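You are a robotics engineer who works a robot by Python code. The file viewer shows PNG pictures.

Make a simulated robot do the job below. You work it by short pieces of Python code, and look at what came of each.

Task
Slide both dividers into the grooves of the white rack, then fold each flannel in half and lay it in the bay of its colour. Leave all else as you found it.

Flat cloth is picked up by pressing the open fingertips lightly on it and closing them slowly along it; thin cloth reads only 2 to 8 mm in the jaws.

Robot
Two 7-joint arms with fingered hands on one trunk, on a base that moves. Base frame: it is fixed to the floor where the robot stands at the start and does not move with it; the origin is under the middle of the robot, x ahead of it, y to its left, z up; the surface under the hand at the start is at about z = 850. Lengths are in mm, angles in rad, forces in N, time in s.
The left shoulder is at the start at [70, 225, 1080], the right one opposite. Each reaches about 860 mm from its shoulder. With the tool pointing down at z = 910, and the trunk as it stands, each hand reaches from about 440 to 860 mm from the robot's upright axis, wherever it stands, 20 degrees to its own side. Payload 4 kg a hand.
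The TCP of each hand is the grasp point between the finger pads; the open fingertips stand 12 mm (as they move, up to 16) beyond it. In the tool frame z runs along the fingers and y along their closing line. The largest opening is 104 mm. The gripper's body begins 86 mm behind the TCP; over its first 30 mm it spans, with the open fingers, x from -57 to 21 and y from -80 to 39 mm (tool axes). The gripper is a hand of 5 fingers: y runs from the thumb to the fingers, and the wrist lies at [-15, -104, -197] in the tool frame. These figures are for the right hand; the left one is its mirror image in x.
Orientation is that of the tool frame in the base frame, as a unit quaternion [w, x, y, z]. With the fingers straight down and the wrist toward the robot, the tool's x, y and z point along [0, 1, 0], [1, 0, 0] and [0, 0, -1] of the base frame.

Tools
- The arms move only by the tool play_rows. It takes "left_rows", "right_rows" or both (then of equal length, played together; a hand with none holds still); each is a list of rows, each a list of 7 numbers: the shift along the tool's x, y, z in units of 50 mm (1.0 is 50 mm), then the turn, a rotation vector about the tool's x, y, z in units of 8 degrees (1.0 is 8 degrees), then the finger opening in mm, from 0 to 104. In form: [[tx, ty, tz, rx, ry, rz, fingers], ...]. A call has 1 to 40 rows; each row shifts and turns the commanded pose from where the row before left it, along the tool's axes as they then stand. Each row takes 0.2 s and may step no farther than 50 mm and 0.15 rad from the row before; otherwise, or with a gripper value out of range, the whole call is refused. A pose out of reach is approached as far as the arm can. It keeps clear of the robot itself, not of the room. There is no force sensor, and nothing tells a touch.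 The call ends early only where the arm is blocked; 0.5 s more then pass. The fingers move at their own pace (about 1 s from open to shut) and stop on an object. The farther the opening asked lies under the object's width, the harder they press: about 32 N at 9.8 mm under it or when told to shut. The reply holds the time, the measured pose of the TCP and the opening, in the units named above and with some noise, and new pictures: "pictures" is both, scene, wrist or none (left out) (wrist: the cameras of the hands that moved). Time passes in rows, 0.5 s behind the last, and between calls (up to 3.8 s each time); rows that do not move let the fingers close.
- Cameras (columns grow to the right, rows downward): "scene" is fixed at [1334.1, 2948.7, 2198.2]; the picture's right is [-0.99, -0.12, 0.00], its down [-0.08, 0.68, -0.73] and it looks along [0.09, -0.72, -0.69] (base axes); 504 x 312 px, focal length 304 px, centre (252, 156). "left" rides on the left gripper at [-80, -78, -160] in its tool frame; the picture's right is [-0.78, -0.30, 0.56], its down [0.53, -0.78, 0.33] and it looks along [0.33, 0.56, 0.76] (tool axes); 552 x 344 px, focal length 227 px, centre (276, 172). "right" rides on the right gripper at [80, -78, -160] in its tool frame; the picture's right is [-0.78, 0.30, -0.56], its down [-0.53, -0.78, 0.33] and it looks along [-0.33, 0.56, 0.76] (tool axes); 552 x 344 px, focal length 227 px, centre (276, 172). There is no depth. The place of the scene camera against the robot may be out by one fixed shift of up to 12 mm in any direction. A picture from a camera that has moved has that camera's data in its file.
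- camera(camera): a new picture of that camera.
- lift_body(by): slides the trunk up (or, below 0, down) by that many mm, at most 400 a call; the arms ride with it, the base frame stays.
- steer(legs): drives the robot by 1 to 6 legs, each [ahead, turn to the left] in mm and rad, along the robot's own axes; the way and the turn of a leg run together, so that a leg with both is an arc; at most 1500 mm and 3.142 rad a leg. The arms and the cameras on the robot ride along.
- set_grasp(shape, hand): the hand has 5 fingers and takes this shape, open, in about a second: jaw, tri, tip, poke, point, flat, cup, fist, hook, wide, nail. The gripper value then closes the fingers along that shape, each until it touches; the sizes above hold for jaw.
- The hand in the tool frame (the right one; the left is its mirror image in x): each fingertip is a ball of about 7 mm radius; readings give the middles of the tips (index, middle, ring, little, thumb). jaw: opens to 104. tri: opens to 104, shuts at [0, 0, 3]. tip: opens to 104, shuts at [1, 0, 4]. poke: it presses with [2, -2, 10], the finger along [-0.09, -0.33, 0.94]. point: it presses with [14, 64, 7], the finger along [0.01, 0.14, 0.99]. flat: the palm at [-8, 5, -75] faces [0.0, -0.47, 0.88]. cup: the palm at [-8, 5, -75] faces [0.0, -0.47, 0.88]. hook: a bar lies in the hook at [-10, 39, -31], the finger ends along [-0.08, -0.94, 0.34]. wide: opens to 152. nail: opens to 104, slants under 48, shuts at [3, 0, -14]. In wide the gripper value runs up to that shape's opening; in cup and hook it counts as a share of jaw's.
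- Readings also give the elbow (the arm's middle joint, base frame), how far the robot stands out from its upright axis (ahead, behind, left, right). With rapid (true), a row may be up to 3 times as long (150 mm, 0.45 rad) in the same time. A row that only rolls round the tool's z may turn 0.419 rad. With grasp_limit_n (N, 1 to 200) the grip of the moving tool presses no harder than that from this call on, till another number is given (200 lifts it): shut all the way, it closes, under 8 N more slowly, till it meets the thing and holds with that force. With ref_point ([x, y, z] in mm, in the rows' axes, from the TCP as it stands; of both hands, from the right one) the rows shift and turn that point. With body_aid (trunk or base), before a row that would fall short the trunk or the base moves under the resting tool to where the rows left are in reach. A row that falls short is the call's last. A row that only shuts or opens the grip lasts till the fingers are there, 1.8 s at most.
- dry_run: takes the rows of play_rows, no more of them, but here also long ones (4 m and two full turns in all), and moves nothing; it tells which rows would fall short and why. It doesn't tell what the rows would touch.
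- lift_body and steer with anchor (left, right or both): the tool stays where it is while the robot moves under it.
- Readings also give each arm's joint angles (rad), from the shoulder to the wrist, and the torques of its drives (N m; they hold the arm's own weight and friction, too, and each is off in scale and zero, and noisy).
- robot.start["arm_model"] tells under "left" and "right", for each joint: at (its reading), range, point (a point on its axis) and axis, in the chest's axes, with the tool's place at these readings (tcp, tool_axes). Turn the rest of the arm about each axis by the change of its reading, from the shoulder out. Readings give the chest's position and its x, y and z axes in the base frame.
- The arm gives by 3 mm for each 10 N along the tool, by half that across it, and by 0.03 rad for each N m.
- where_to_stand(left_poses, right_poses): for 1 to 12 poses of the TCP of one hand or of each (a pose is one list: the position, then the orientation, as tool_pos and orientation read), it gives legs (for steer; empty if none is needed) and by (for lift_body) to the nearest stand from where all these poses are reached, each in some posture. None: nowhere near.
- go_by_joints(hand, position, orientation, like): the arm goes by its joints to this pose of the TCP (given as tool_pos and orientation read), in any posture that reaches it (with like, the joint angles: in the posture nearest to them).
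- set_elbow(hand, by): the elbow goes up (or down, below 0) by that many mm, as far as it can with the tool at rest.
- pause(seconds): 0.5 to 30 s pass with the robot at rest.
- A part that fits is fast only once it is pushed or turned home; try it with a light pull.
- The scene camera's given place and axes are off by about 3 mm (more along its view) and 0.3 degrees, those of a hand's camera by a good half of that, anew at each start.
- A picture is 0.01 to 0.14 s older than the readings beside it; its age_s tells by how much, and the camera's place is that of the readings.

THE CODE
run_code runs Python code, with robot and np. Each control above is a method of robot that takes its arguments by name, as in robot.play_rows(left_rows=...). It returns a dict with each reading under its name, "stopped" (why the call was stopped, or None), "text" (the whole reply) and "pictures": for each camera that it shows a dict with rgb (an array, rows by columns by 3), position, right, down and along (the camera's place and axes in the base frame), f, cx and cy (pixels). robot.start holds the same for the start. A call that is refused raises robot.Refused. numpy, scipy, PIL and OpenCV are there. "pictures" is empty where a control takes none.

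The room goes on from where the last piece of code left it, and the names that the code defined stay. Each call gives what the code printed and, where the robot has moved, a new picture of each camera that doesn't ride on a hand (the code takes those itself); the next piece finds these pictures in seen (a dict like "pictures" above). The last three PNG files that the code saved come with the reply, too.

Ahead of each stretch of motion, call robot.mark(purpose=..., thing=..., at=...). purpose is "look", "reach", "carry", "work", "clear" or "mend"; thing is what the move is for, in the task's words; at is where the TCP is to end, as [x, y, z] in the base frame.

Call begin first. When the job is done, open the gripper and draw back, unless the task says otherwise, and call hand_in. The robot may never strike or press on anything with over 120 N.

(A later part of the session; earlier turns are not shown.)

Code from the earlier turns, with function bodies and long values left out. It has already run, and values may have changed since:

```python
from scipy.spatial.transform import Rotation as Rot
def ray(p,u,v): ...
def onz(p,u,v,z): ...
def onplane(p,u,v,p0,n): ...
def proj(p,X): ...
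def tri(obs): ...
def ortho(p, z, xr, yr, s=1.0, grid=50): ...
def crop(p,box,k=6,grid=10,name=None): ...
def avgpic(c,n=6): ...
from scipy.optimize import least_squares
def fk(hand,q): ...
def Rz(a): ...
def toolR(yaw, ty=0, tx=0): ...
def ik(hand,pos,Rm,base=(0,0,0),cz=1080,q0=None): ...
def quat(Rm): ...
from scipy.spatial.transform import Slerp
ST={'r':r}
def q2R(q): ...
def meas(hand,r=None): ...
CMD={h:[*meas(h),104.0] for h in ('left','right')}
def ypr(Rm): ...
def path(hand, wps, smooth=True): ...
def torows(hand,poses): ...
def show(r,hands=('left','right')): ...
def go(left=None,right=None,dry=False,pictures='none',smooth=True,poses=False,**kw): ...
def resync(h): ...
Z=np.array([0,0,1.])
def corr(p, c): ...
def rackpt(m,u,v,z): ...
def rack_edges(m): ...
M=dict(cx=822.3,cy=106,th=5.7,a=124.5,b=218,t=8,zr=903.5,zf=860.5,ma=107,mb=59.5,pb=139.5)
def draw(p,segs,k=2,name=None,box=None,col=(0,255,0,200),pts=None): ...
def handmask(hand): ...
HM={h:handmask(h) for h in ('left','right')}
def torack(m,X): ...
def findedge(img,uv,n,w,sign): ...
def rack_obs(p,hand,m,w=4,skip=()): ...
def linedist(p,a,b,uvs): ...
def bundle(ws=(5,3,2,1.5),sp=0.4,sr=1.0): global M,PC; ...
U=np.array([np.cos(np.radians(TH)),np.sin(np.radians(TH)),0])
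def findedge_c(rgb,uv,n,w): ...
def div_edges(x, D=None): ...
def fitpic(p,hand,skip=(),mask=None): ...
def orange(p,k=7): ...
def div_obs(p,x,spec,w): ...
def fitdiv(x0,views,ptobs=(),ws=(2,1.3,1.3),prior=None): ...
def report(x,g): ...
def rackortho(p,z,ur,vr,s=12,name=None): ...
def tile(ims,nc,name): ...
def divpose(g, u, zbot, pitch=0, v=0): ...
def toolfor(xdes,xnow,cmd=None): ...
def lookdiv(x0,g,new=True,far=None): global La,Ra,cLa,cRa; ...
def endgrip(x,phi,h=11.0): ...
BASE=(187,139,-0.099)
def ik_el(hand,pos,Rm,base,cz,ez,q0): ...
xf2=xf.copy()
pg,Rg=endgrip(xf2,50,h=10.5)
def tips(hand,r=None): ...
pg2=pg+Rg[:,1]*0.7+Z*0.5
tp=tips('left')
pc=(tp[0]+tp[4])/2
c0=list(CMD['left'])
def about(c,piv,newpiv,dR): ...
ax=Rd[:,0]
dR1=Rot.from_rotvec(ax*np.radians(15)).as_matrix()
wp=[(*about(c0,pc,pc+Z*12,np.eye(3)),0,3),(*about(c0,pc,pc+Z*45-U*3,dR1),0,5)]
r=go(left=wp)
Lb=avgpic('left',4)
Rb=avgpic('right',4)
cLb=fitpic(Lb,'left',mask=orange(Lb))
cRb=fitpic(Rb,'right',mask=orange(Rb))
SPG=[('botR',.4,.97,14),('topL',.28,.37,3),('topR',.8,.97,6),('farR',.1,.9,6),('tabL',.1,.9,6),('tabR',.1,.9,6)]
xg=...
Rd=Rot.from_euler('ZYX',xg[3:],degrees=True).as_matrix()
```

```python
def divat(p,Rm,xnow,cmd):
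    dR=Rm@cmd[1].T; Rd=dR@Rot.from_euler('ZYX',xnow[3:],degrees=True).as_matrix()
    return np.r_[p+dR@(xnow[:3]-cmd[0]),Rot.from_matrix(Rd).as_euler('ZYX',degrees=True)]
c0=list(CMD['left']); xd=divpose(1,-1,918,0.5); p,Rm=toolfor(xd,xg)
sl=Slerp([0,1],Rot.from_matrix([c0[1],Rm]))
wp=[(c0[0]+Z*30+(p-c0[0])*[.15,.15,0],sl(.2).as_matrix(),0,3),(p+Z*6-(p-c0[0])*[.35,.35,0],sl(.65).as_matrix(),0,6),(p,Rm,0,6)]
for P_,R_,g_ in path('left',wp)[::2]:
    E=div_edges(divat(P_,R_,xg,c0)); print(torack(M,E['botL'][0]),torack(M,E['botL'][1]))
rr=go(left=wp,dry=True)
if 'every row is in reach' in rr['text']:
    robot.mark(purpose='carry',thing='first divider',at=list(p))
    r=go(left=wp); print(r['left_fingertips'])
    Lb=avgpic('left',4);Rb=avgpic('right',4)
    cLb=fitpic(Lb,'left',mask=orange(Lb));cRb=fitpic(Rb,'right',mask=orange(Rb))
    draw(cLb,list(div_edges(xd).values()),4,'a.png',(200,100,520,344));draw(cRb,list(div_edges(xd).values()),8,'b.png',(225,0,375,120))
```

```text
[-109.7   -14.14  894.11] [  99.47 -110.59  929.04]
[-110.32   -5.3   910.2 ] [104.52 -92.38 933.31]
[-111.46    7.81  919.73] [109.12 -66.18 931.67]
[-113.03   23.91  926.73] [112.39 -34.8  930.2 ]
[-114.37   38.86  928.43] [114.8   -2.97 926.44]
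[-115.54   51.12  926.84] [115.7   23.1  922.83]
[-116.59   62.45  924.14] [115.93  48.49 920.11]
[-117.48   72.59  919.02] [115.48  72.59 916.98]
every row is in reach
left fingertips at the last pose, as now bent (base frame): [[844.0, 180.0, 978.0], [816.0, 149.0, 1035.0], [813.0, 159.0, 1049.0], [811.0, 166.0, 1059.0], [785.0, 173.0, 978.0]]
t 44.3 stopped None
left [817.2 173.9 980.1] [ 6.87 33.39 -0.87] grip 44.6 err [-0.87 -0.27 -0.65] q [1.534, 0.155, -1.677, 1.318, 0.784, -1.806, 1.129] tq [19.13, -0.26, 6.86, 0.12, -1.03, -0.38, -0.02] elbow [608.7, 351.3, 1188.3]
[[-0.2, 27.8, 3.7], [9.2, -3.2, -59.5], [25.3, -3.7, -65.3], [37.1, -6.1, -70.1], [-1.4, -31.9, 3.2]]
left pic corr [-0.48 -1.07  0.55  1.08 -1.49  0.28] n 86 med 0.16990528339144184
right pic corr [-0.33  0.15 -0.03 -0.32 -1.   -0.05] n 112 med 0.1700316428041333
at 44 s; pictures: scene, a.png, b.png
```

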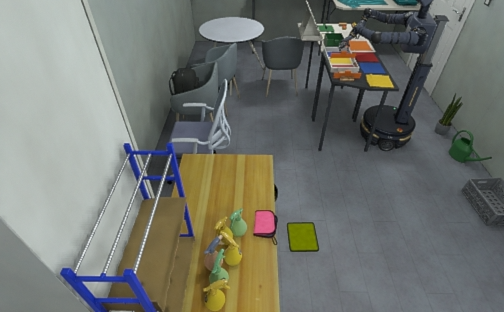

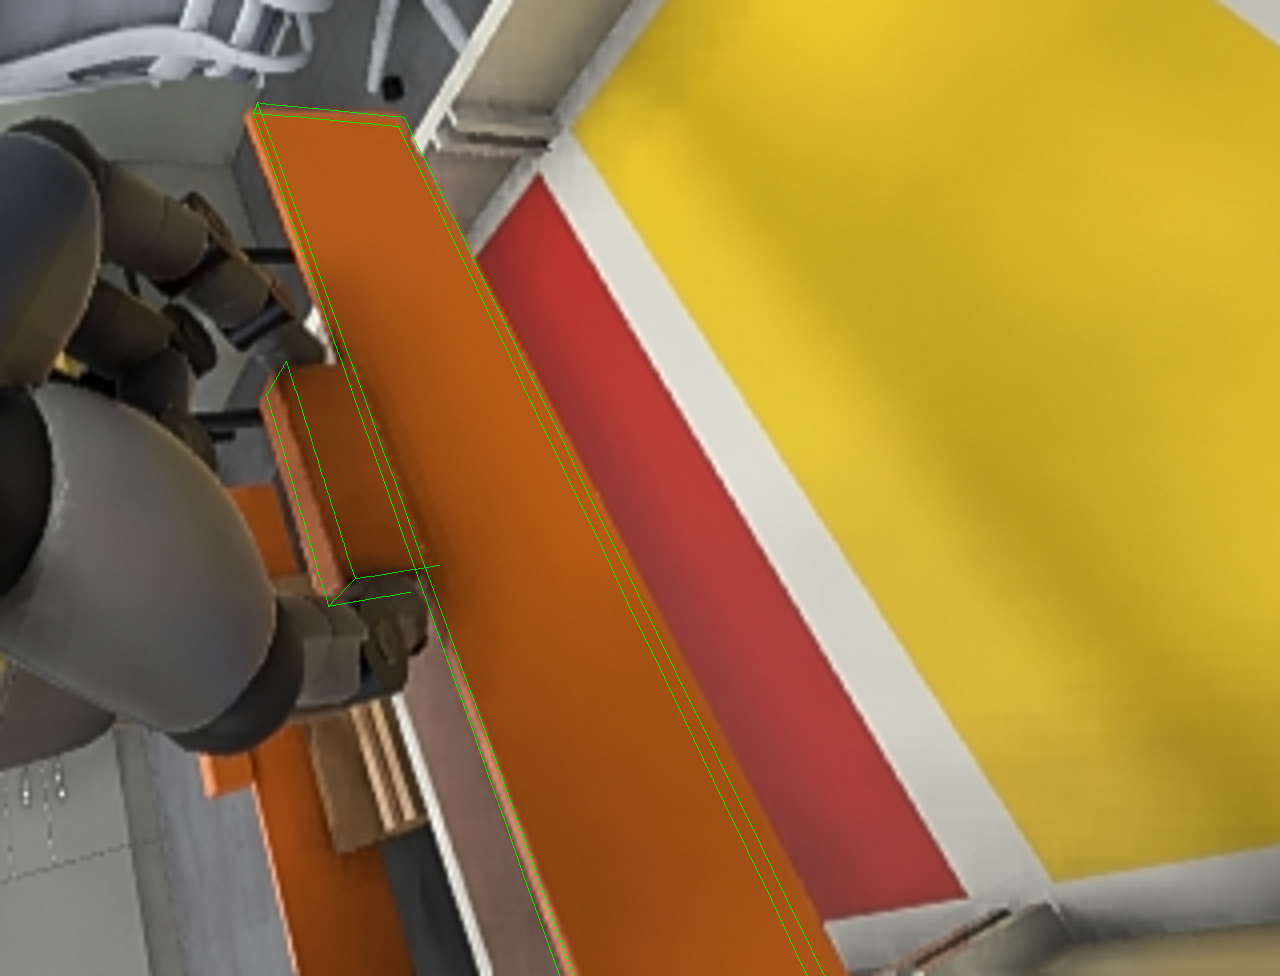

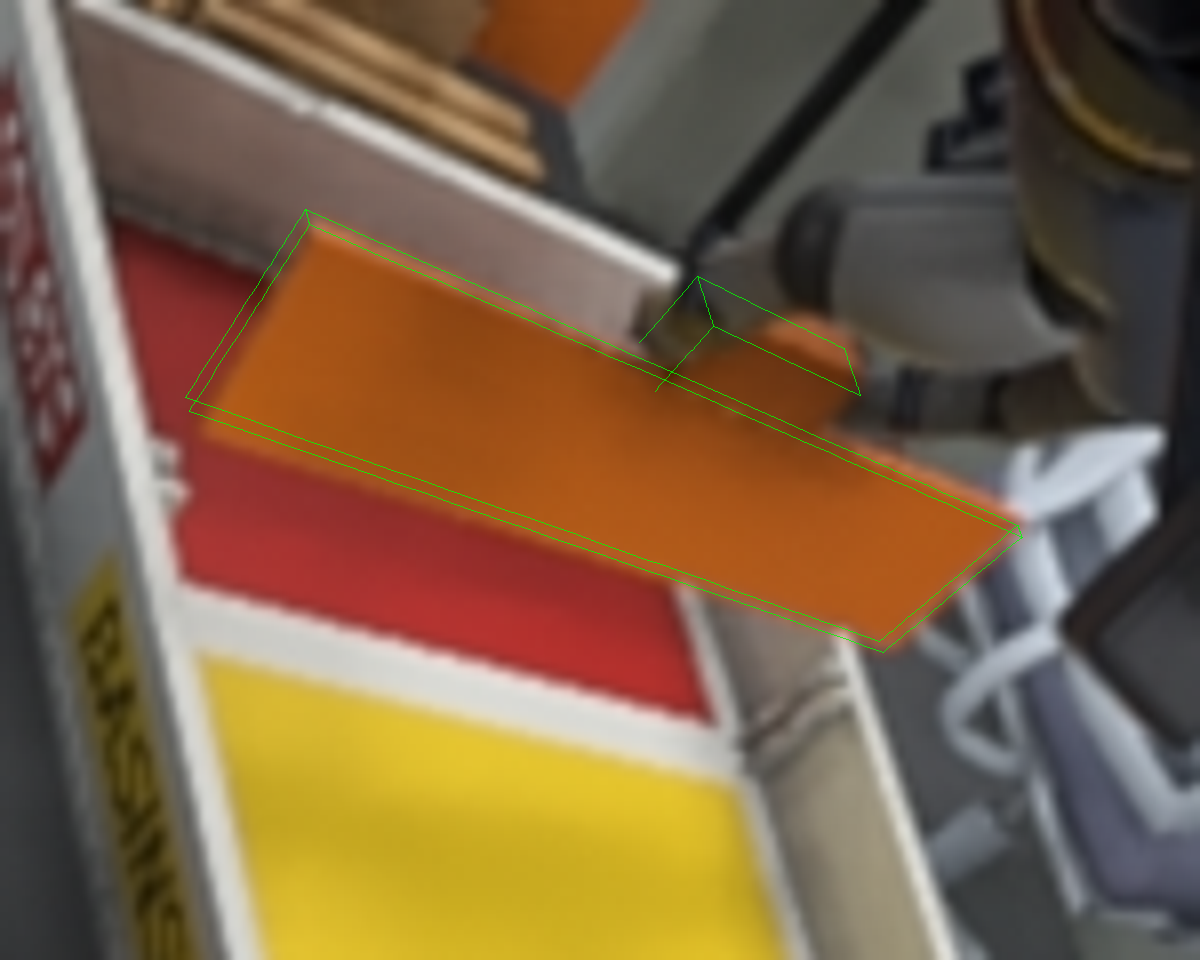

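```python
SPL2=[('botR',.22,.97,22),('topL',.2,.36,6),('topL',.72,.97,8),('topR',.2,.36,6),('farR',.1,.9,8),('tabL',.1,.9,6),('tabR',.1,.9,6)]
SPR2=[('botR',.05,.6,12),('topL',.05,.33,8),('nearL',.15,.85,8),('topL',.7,.95,6),('farR',.15,.85,6)]
def fit2(x0,g,ws=(2.5,1.6,1.3),SL=SPL2,SR=SPR2):
    x=fitdiv(x0,[(cLb,SL),(cRb,SR)],ws=ws); report(x,g)
    E=div_edges(x); a,b=torack(M,(E['farL'][0]+E['farR'][0])/2),torack(M,(E['farL'][1]+E['farR'][1])/2)
    print('far face at rim u',np.interp(M['zr'],[b[2],a[2]],[b[0],a[0]]),'wall',M['a']-M['t'])
    print('tips in divider',((tips('left')-x[:3])@Rot.from_euler('ZYX',x[3:],degrees=True).as_matrix())[[0,4]])
    return x
x0=fitdiv(xd,[(cLb,[])],[(cLb,'topL',1,(261.2,128.7),.5),(cLb,'botR',1,(299.5,128.7),.7),(cLb,'tabL',0,(279.8,250),1),(cLb,'tabR',1,(269.3,192),.7),(cRb,'botR',0,(250.5,53.7),1),(cRb,'topL',0,(264.3,27),1),(cRb,'botR',1,(336.5,81.7),1)],ws=()) if False else None
PT=[(cLb,'topL',1,(261.2,128.7),.5),(cLb,'botR',1,(299.5,128.7),.7),(cLb,'tabL',0,(279.8,250),1),(cLb,'tabR',1,(269.3,192),.7),(cRb,'botR',0,(250.5,53.7),1),(cRb,'topL',0,(264.3,27),1),(cRb,'botR',1,(336.5,81.7),1)]
x0=least_squares(lambda y:np.concatenate([(proj(p,div_edges(y)[k][i])-uv)/sg for p,k,i,uv,sg in PT]),xd).x; print(x0)
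xh=fit2(x0,1)
xh1=fitdiv(xh,[(cLb,SPL2)],ws=(1.3,1.3));report(xh1,1)
draw(cLb,list(div_edges(xh).values()),5,'a.png',(230,110,450,344));draw(cRb,list(div_edges(xh).values()),8,'b.png',(225,0,375,120))
```

```text
[817.32 179.74 967.51   6.32   0.03  -3.63]
edge res [('botR', 22, -0.07), ('topL', 13, 0.44), ('topR', 4, 0.66), ('farR', 8, 0.03), ('tabL', 6, -0.2), ('tabR', 6, -0.33), ('botR', 12, 0.16), ('topL', 12, 0.13), ('nearL', 8, 0.02), ('farR', 6, -0.08)] pt []
sd [0.75 1.32 0.77 0.18 0.17 0.61]
near bot [-116.65   -8.76  921.43]
far bot [116.17  -0.95 919.19]
near top [-116.32   -4.51  970.58]
far top [116.5    3.3  968.33]
pose [816.25 176.82 969.46   7.67   0.55  -4.92]
far face at rim u 116.17412904166363 wall 117.1329301642566
tips in divider [[ 28.35  -2.46   7.89]
 [-31.34  -2.26   6.32]]
edge res [('botR', 22, -0.06), ('topL', 14, 0.29), ('topR', 5, 0.02), ('farR', 8, 0.0), ('tabL', 6, -0.23), ('tabR', 6, -1.12)] pt []
sd [2.02 1.62 0.9  0.55 0.43 0.74]
near bot [-120.07   -7.19  920.21]
far bot [112.86  -3.36 921.4 ]
near top [-120.37   -4.06  969.44]
far top [112.56  -0.23 970.63]
pose [812.42 174.88 970.04   6.69  -0.29  -3.64]
at 44 s; pictures: a.png, b.png
```

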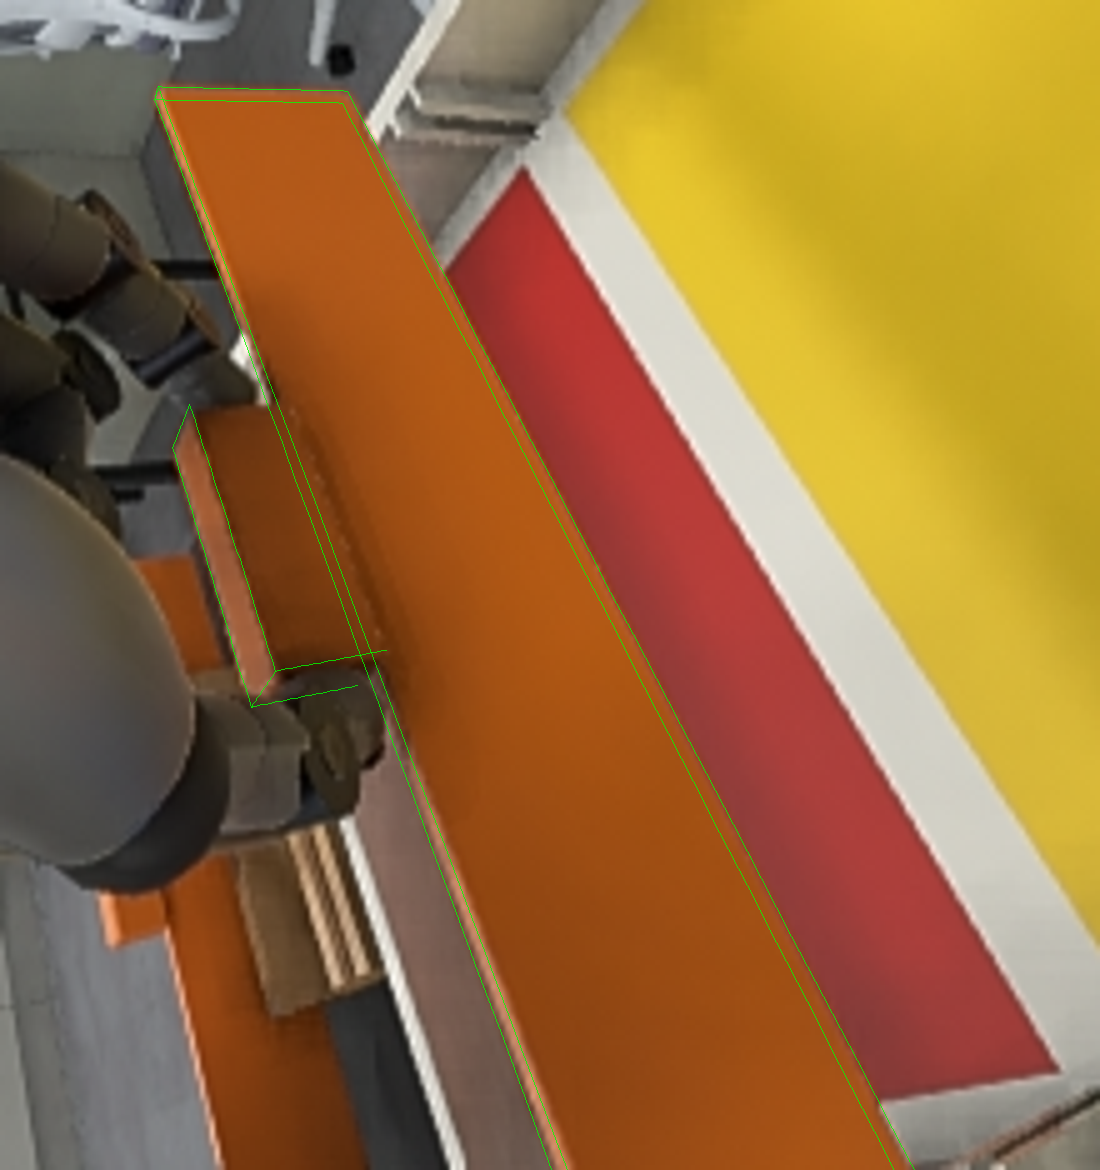

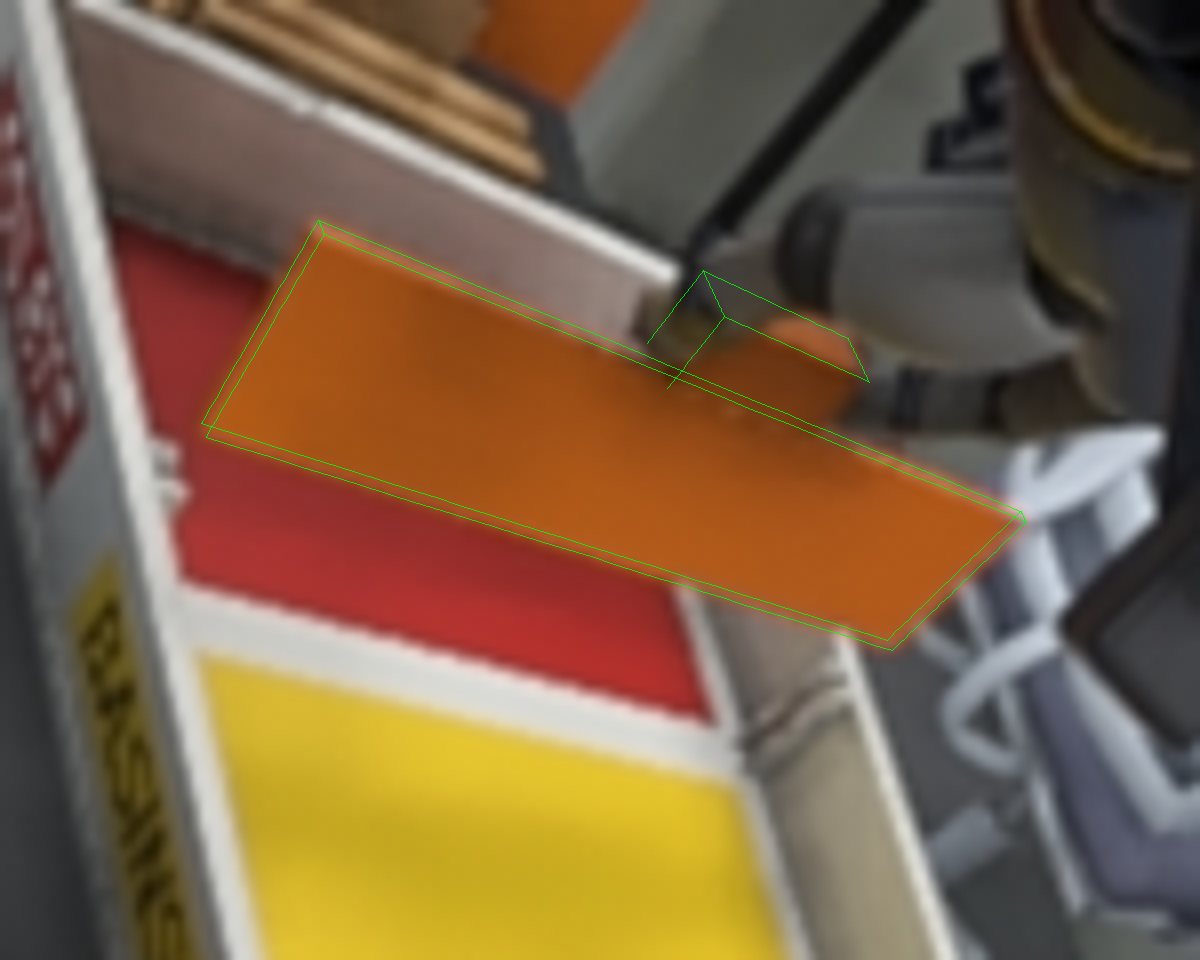

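```python
pR,RR=meas('right'); camT={}
for h,pic in (('right',Rb),('left',Lb)):
    p_,R_=meas(h); camT[h]={k:R_.T@(pic[k]-(p_ if k=='position' else 0)) for k in ('position','right','down','along')}
def camat(h,p,Rm):
    q={k:Rm@v for k,v in camT[h].items()}; q['position']=q['position']+p; q.update(f=227.1,cx=276.,cy=172.); return q
qr=np.array(ST['r']['right_joint angles'])
for yaw,tx,p in [(20,0,(600,80,975)),(20,-10,(610,85,975)),(20,10,(610,85,975)),(35,-10,(620,110,975)),(35,0,(600,110,975))]:
    Rm=toolR(yaw,0,tx); c=camat('right',np.array(p,float),Rm); out=[]
    for g in (1,-1):
        E=div_edges(divpose(g,0,905))
        for X in (*E['botL'],*E['topL']):
            uv=proj(c,X); out.append((int(uv[0]),int(uv[1]),int(HM['right'][int(np.clip(uv[1],0,343)),int(np.clip(uv[0],0,551))])))
    print(yaw,tx,p,Rm[:,2],'cam',c['position'],torack(M,c['position']),out); print('   ',*ik_el('right',p,Rm,BASE,1200,1090,qr))
```

```text
20 0 (600, 80, 975) [ 0.  0. -1.] cam [ 500.73  127.89 1136.09] [-318.74   53.03 1136.09] [(241, 124, 0), (309, 65, 0), (260, 103, 0), (328, 46, 0), (311, 198, 1), (354, 120, 0), (337, 189, 1), (375, 107, 0)]
    [ 1.17  0.53 -1.28  2.29  0.75 -1.6   1.14] 4.211522319947995e-13 [ 490.76 -268.97 1090.  ] [ 507.03   30.22 1172.25]
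20 -10 (610, 85, 975) [ 0.16  0.06 -0.98] cam [ 485.54  123.72 1120.29] [-334.27   50.4  1120.29] [(228, 144, 0), (288, 92, 0), (248, 121, 0), (304, 74, 0), (302, 215, 1), (333, 141, 1), (328, 202, 1), (352, 127, 1)]
    [ 1.16  0.58 -1.37  2.36  0.53 -1.51  1.21] 2.124228848594974e-13 [ 482.35 -280.57 1090.  ] [ 486.34   24.05 1151.13]
20 10 (610, 85, 975) [-0.16 -0.06 -0.98] cam [ 538.11  142.86 1147.  ] [-280.04   64.17 1147.  ] [(249, 117, 0), (332, 43, 0), (267, 98, 0), (355, 22, 0), (319, 196, 1), (377, 107, 0), (346, 192, 1), (403, 94, 0)]
    [ 1.18  0.44 -1.21  2.13  0.93 -1.68  1.04] 5.426170453916817e-13 [ 506.19 -244.21 1090.  ] [ 550.71   47.48 1187.38]
35 -10 (620, 110, 975) [ 0.14  0.1  -0.98] cam [ 489.76  115.19 1120.29] [-330.93   41.49 1120.29] [(253, 170, 0), (322, 132, 0), (275, 151, 0), (340, 117, 0), (315, 258, 1), (362, 186, 1), (346, 249, 1), (383, 175, 1)]
    [ 1.16  0.59 -1.34  2.27  0.66 -1.27  0.93] 8.967112190643104e-14 [ 480.19 -283.38 1090.  ] [ 516.32   19.11 1151.12]
35 0 (600, 110, 975) [ 0.  0. -1.] cam [ 491.72  130.57 1136.09] [-327.44   56.59 1136.09] [(273, 154, 0), (347, 112, 0), (296, 138, 1), (368, 98, 0), (328, 240, 1), (383, 171, 1), (357, 236, 1), (407, 162, 1)]
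    [ 1.17  0.5  -1.28  2.23  0.84 -1.45  0.89] 4.973725322144875e-12 [ 496.34 -260.59 1090.  ] [ 523.08   37.85 1172.25]
at 44 s; pictures: none, as the robot has not moved
```

```python
wp=[((600,55,985),toolR(5),None,9)]
rr=go(right=wp,dry=True)
robot.mark(purpose='look',thing='first divider',at=[600,55,985])
r=go(right=wp)
Lb=avgpic('left',4);Rb=avgpic('right',4)
cLb=fitpic(Lb,'left',mask=orange(Lb));cRb=fitpic(Rb,'right',mask=orange(Rb))
draw(cRb,list(div_edges(xh).values())+list(rack_edges(M).values()),6,'b.png',(150,0,370,170))
crop(Rb,(150,0,370,170),6,grid=10,name='a.png')
```

```text
every row is in reach
right fingertips at the last pose, as now bent (base frame): [[658.0, 67.0, 984.0], [661.0, 50.0, 983.0], [662.0, 33.0, 987.0], [661.0, 18.0, 1006.0], [542.0, 51.0, 985.0]]
t 46.6 stopped None
right [602.6  55.1 986.5] [4.62 0.   0.  ] grip 103.7 err [2.6 0.1 1.5] q [1.012, 0.457, -1.098, 2.323, 0.628, -1.902, 1.222] tq [10.84, 2.45, 5.11, 1.82, -0.33, 0.06, 0.22] elbow [483.6, -244.5, 1046.1]
left pic corr [-0.98 -1.09  0.63  1.18 -2.06 -0.03] n 85 med 0.1801453732174565
right pic corr [ 0.51 -1.23  0.4  -0.61 -0.06  0.47] n 146 med 0.1326501834549907
at 47 s; pictures: scene, b.png, a.png
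```

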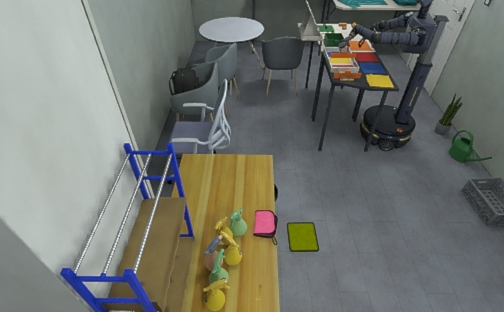

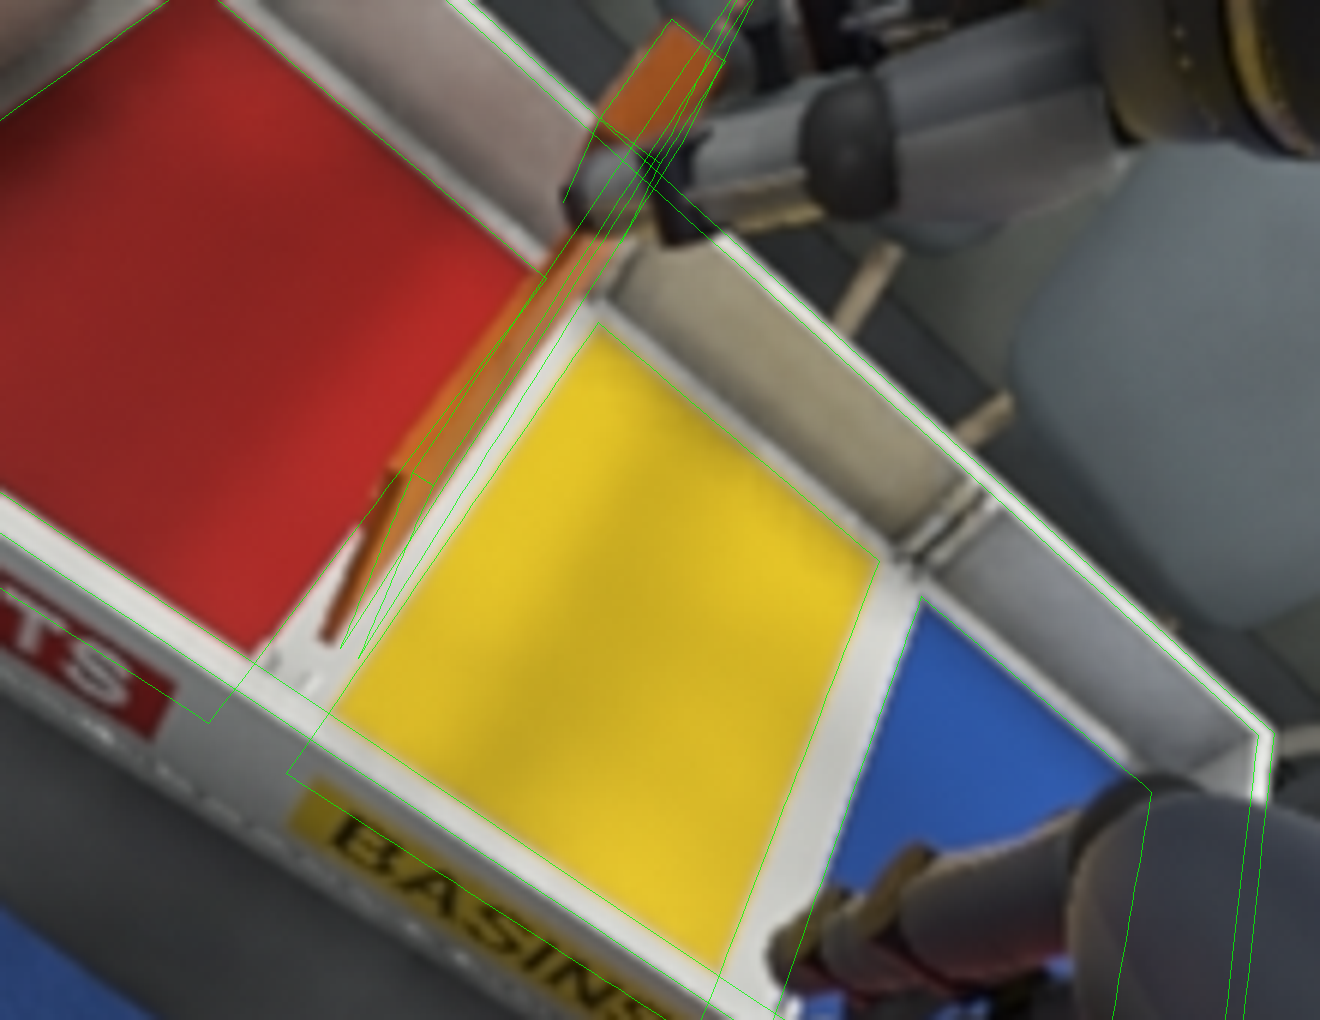

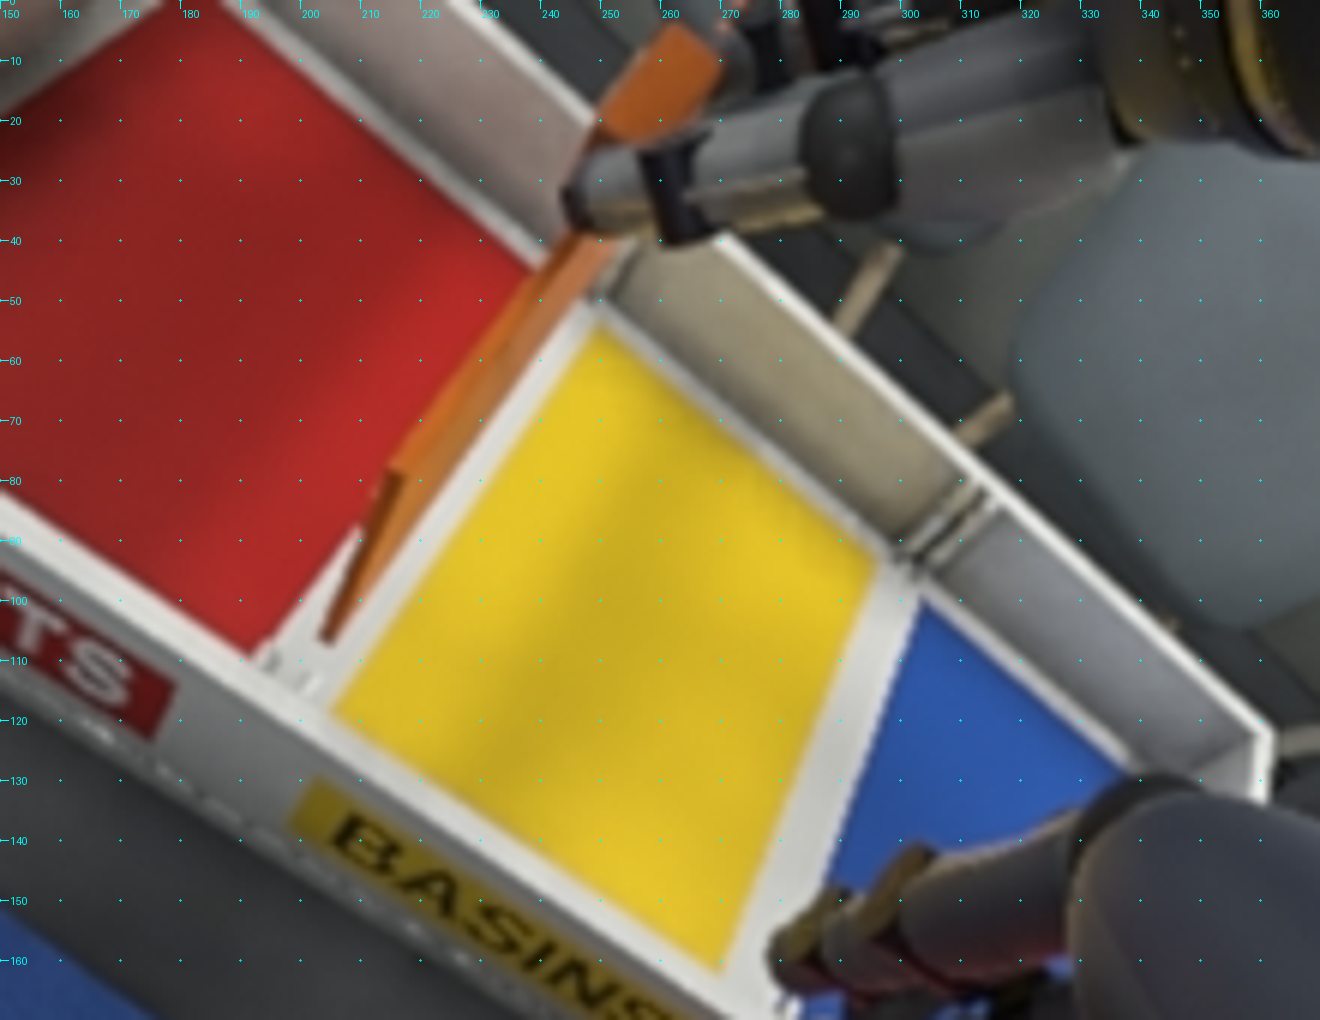

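```python
SPR3=[('botR',.04,.6,16),('topL',.03,.33,8),('nearL',.5,.95,6),('nearR',.1,.7,6),('tabL',.2,.9,5),('tabR',.55,.9,3)]
PT=[(cLb,'topL',1,(261.2,128.7),.5),(cLb,'botR',1,(299.5,128.7),.7),(cLb,'tabL',0,(279.8,250),1),(cLb,'tabR',1,(269.3,192),.7),(cRb,'botR',0,(205.8,108),.7),(cRb,'topR',0,(217.5,79.3),.7),(cRb,'tabL',1,(262,3.5),.7)]
x0=least_squares(lambda y:np.concatenate([(proj(p,div_edges(y)[k][i])-uv)/sg for p,k,i,uv,sg in PT]),xh).x; print(x0)
xh=fit2(x0,1,ws=(1.5,1.3,1.3),SR=SPR3)
draw(cLb,list(div_edges(xh).values()),5,'a.png',(230,110,450,344));draw(cRb,list(div_edges(xh).values()),9,'b.png',(180,0,290,125))
```

```text
[816.28 178.21 968.62   6.3    0.04  -3.41]
edge res [('botR', 22, 0.17), ('topL', 13, -0.04), ('topR', 6, 0.11), ('farR', 8, 0.03), ('tabL', 6, -0.71), ('tabR', 4, -1.1), ('botR', 16, -0.29), ('topL', 7, 0.2), ('nearL', 6, -0.38), ('nearR', 6, 0.02), ('tabL', 5, -0.33), ('tabR', 3, 0.68)] pt []
sd [0.54 0.26 0.18 0.1  0.12 0.2 ]
near bot [-117.02   -3.74  920.45]
far bot [115.93  -2.05 918.71]
near top [-116.68   -0.3   969.66]
far top [116.27   1.39 967.92]
pose [815.84 177.93 968.79   6.17   0.43  -3.99]
far face at rim u 115.93044298484591 wall 117.1329301642566
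tips in divider [[ 28.26  -3.02   8.29]
 [-31.75  -3.29   8.22]]
at 47 s; pictures: a.png, b.png
```

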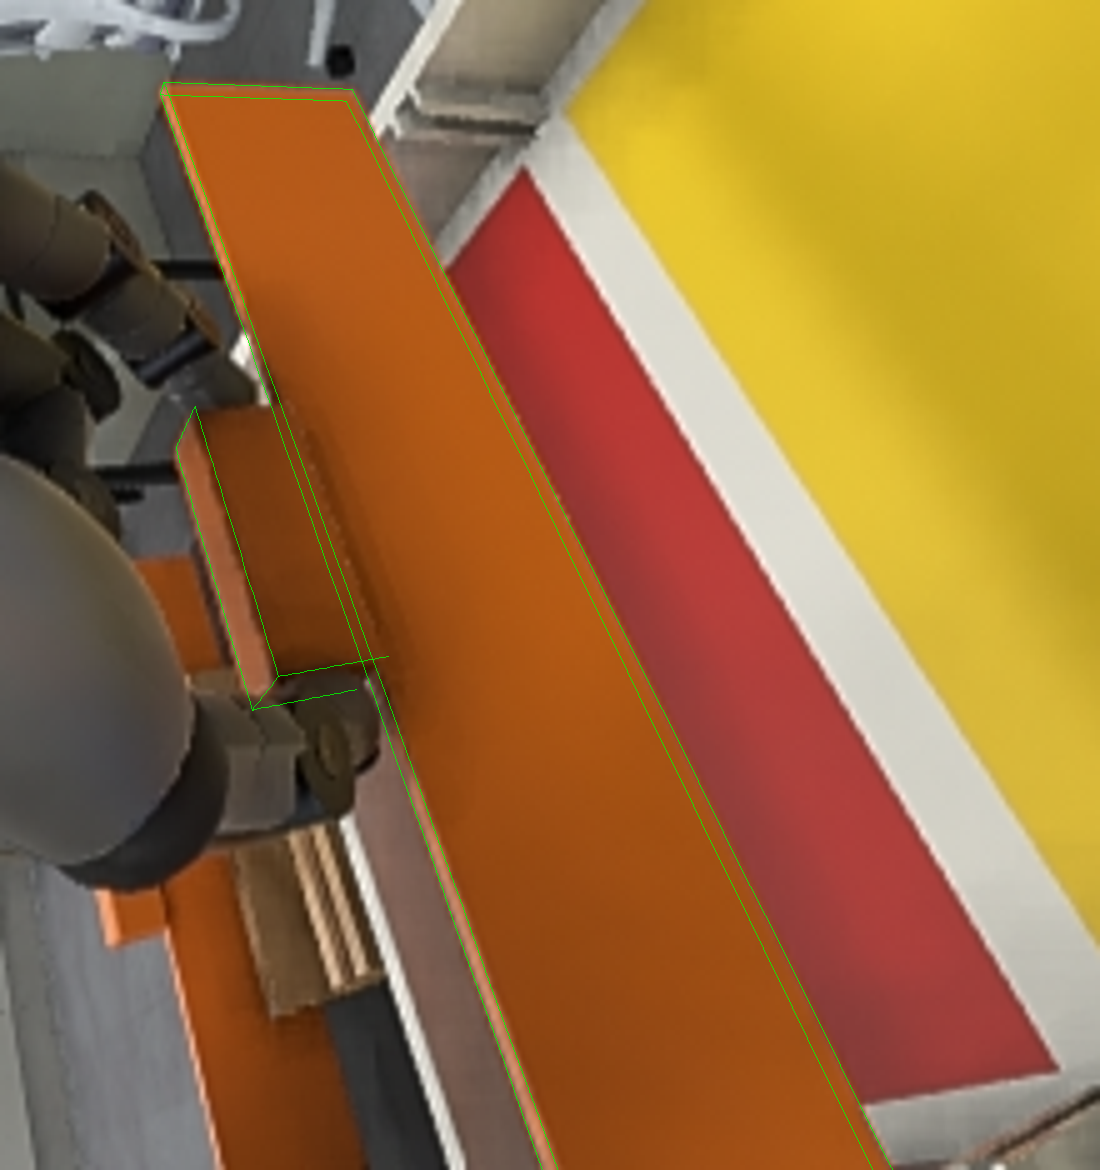

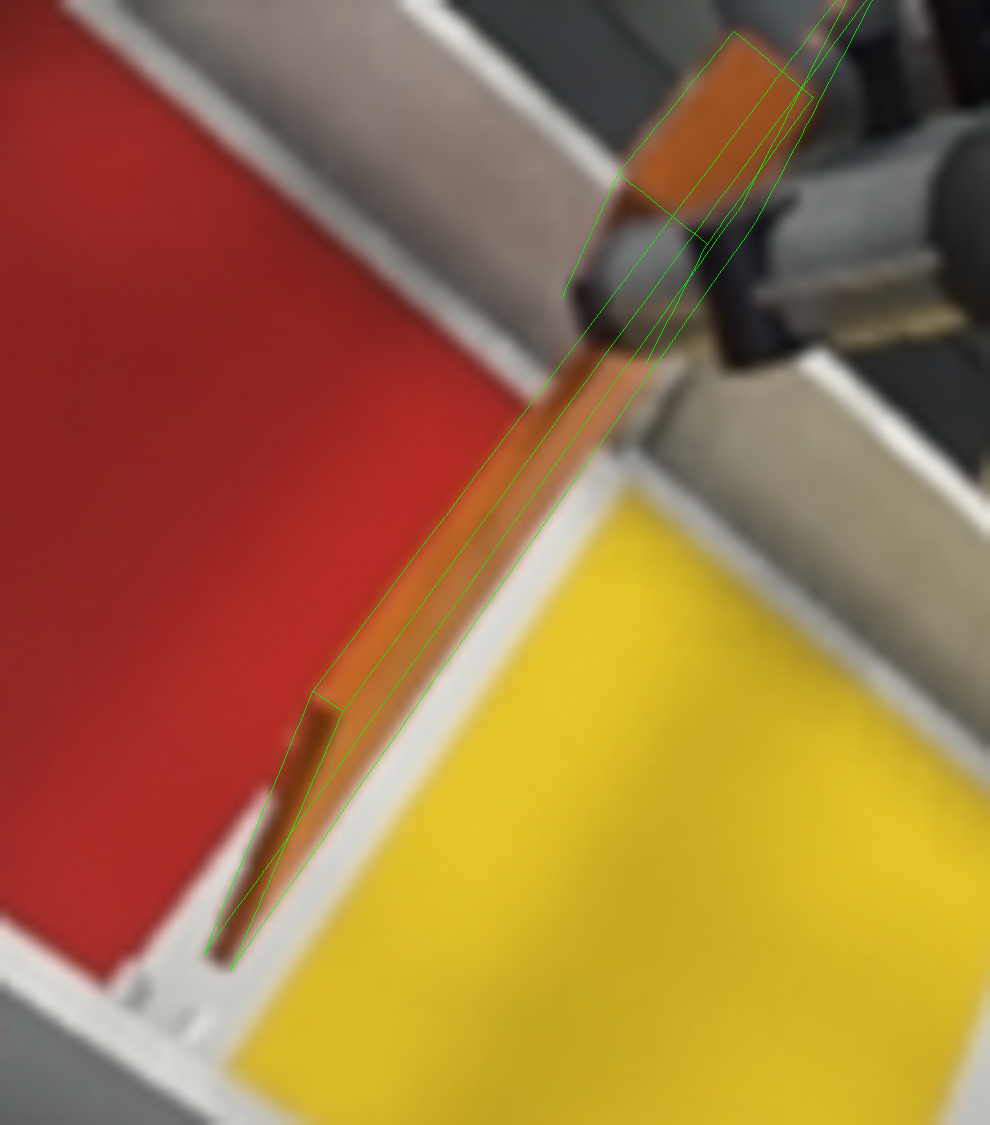

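```python
_de=div_edges
def div_edges(x,D=None):
    E=_de(x,D); E['botN']=(E['botR'][0],E['botL'][0]); return E
SPR3=SPR3+[('topN',.4,.6,2),('botN',.4,.6,2),('tabF',.2,.8,3)]
xh=fit2(xh,1,ws=(1.5,1.3),SR=SPR3)
xd=divpose(1,-1.6,908.5,2.2); p,Rm=toolfor(xd,xh)
robot.mark(purpose='carry',thing='first divider',at=list(p))
r=go(left=[(p,Rm,0,4)]); print(r['left_fingertips'])
def look2(x0,g,SL,SR,boxL=(230,110,450,344),boxR=(180,0,290,125),ws=(2.5,1.6,1.3)):
    global Lb,Rb,cLb,cRb
    Lb=avgpic('left',4);Rb=avgpic('right',4)
    cLb=fitpic(Lb,'left',mask=orange(Lb));cRb=fitpic(Rb,'right',mask=orange(Rb))
    # start from the pose that the fingers imply
    x=fit2(x0,g,ws,SL,SR)
    draw(cLb,list(div_edges(x).values()),5,'a.png',boxL);draw(cRb,list(div_edges(x).values()),9,'b.png',boxR)
    return x
xi=look2(xd,1,SPL2,SPR3)
```

```text
edge res [('botR', 22, 0.16), ('topL', 13, 0.14), ('topR', 5, -0.06), ('farR', 8, 0.03), ('tabL', 6, -0.67), ('tabR', 4, -1.14), ('botR', 16, -0.32), ('topL', 8, 0.12), ('nearL', 6, -0.47), ('nearR', 6, -0.06), ('tabL', 5, -0.43), ('tabR', 3, 0.55), ('topN', 2, -0.46), ('botN', 2, 0.0), ('tabF', 3, 0.73)] pt []
sd [0.35 0.21 0.16 0.09 0.1  0.2 ]
near bot [-117.32   -3.69  920.35]
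far bot [115.64  -2.3  918.99]
near top [-117.05   -0.27  969.56]
far top [115.9    1.12 968.2 ]
pose [815.48 177.77 968.88   6.09   0.34  -3.97]
far face at rim u 115.63735003176112 wall 117.1329301642566
tips in divider [[ 28.65  -2.85   8.16]
 [-31.36  -3.21   8.19]]
t 48.0 stopped None
left [819.3 171.5 969.9] [ 5.07 37.13  1.46] grip 44.1 err [-0.11 -1.55  0.61] q [1.524, 0.106, -1.7, 1.237, 0.789, -1.815, 1.068] tq [18.48, -0.72, 6.31, 0.05, -1.1, -0.48, 0.0] elbow [610.7, 338.0, 1183.1]
[[-0.2, 27.8, 3.7], [9.2, -3.2, -59.5], [25.3, -3.7, -65.3], [37.1, -6.1, -70.1], [0.4, -32.2, 2.7]]
left pic corr [-0.34  0.16  0.56 -0.58 -0.65 -0.62] n 86 med 0.11112219874434004
right pic corr [ 0.47 -0.86  0.59 -1.05  0.19  0.48] n 141 med 0.12616010764783558
edge res [('botR', 22, 0.14), ('topL', 13, 0.13), ('topR', 6, -0.14), ('farR', 8, 0.1), ('tabL', 6, -0.67), ('tabR', 3, -1.19), ('botR', 16, -0.31), ('topL', 8, -0.21), ('nearL', 6, -0.56), ('nearR', 5, -0.41), ('tabL', 5, 0.3), ('tabR', 3, 0.08), ('topN', 2, -0.48), ('botN', 2, 0.1), ('tabF', 3, 0.71)] pt []
sd [0.36 0.18 0.15 0.09 0.1  0.19]
near bot [-118.32   -0.58  913.11]
far bot [114.44   0.08 903.33]
near top [-116.25   -0.28  962.39]
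far top [116.51   0.38 952.61]
pose [816.22 177.47 957.5    5.91   2.41  -0.34]
far face at rim u 114.43901266976764 wall 117.1329301642566
tips in divider [[ 29.79  -4.22  10.  ]
 [-30.22  -4.38   9.86]]
at 48 s; pictures: scene, a.png, b.png
```

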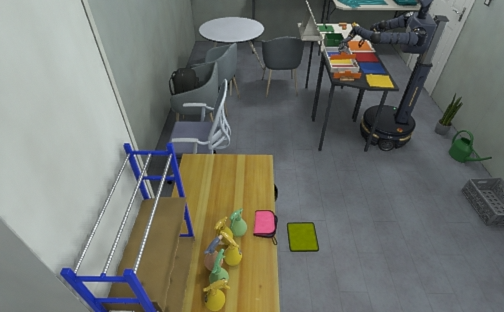

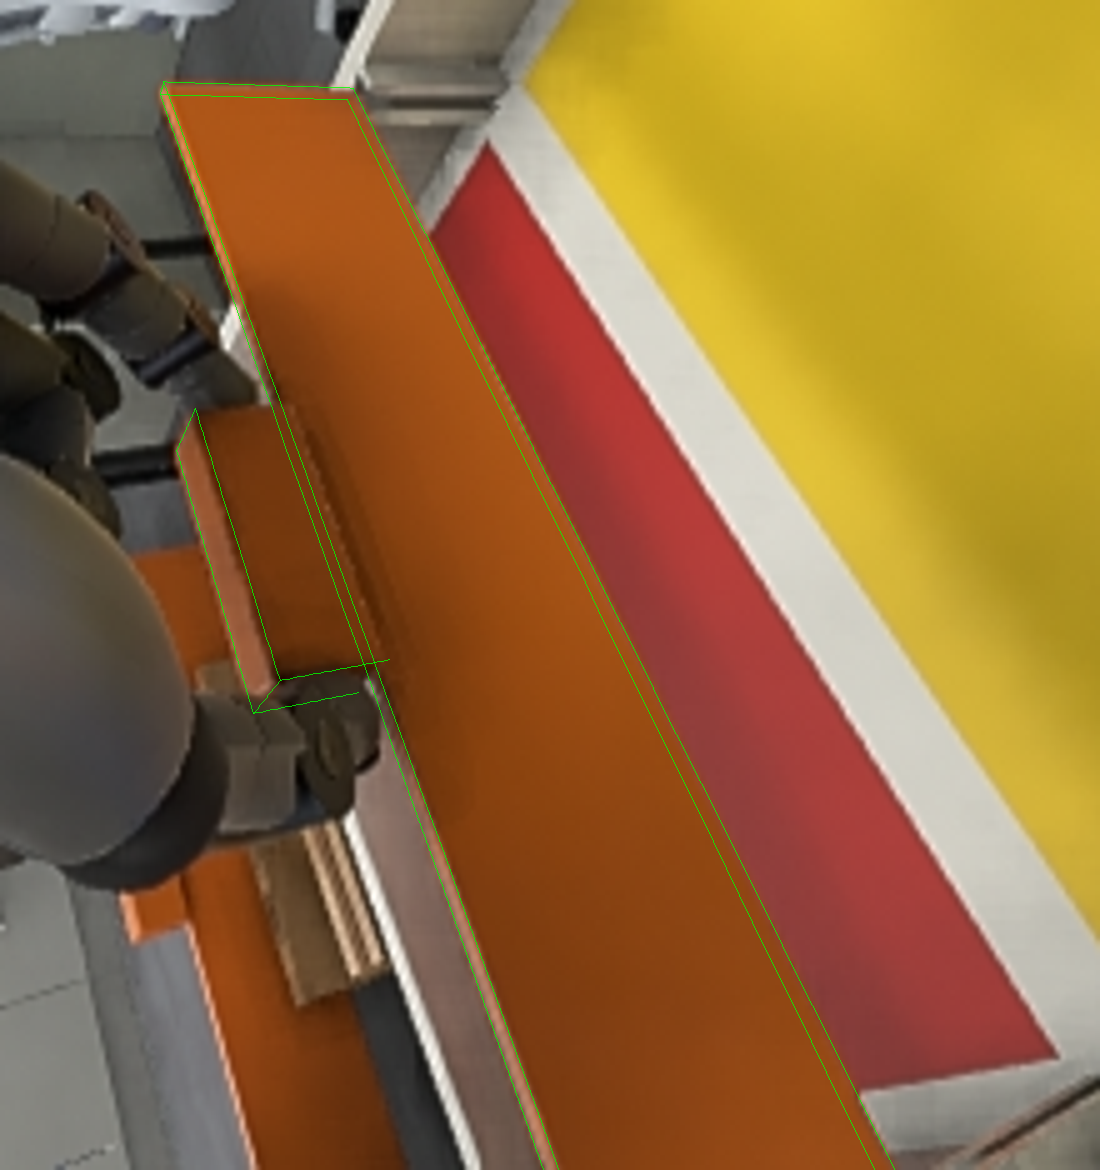

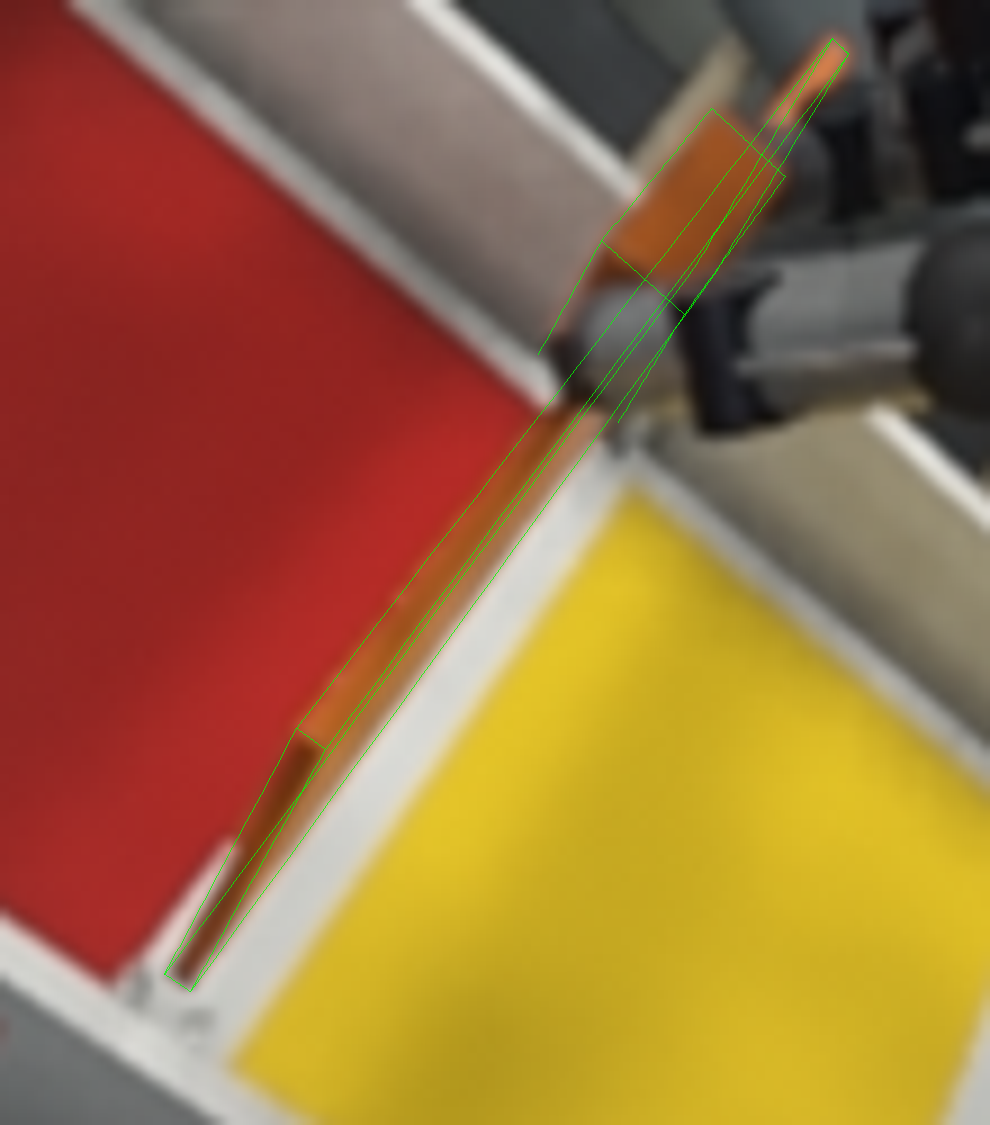

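```python
c0=list(CMD['left'])
seq=[(divpose(1,-1.7,901.5,2.3),3),(divpose(1,0.9,900.5,2.0),2)]
wp=[(*toolfor(x,xi,c0),0,n) for x,n in seq]
robot.mark(purpose='work',thing='first divider',at=list(wp[-1][0]))
r=go(left=wp); print(r['left_fingertips'])
SPL2=[('botR',.22,.92,22),('topL',.2,.36,6),('topL',.72,.97,8),('topR',.2,.36,6),('farR',.1,.7,8),('tabL',.1,.9,6)]
SPR3=SPR3+[('topF',.4,.6,1),('topL',.85,.97,2),('topR',.85,.97,2)]
xj=look2(seq[-1][0],1,SPL2,SPR3)
```

```text
t 49.5 stopped None
left [820.8 172.6 962.1] [ 4.89 37.62  0.99] grip 45.1 err [-1.   -0.56  0.52] q [1.51, 0.103, -1.712, 1.23, 0.771, -1.799, 1.068] tq [18.93, 0.01, 6.38, -0.22, -1.17, -0.32, -0.04] elbow [608.5, 337.6, 1177.9]
[[-0.2, 27.8, 3.7], [9.2, -3.2, -59.5], [25.3, -3.7, -65.3], [37.1, -6.1, -70.1], [0.4, -32.2, 2.7]]
left pic corr [-0.21 -0.61  0.57  0.53 -1.03 -0.94] n 81 med 0.13460883168840354
right pic corr [ 0.47 -0.82  0.52 -1.    0.16  0.49] n 141 med 0.12957773464295747
edge res [('botR', 21, 0.14), ('topL', 11, 0.01), ('topR', 5, -0.15), ('farR', 8, 0.04), ('tabL', 4, -0.76), ('botR', 16, -0.25), ('topL', 10, -0.14), ('nearL', 5, -0.7), ('nearR', 5, -0.25), ('tabL', 5, 0.36), ('tabR', 3, 0.33), ('topN', 2, -0.47), ('botN', 2, 0.01), ('tabF', 3, 0.8), ('topF', 1, 1.01), ('topR', 2, 0.06)] pt []
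sd [0.35 0.18 0.15 0.09 0.1  0.2 ]
near bot [-115.51    3.24  903.95]
far bot [117.3   -0.16 895.92]
near top [-113.81    2.75  953.25]
far top [118.99  -0.65 945.22]
pose [818.57 178.71 949.24   4.91   1.98   0.54]
far face at rim u 117.49870159885121 wall 117.1329301642566
tips in divider [[ 29.09  -3.8   10.48]
 [-30.92  -4.54  10.4 ]]
at 50 s; pictures: scene, a.png, b.png
```

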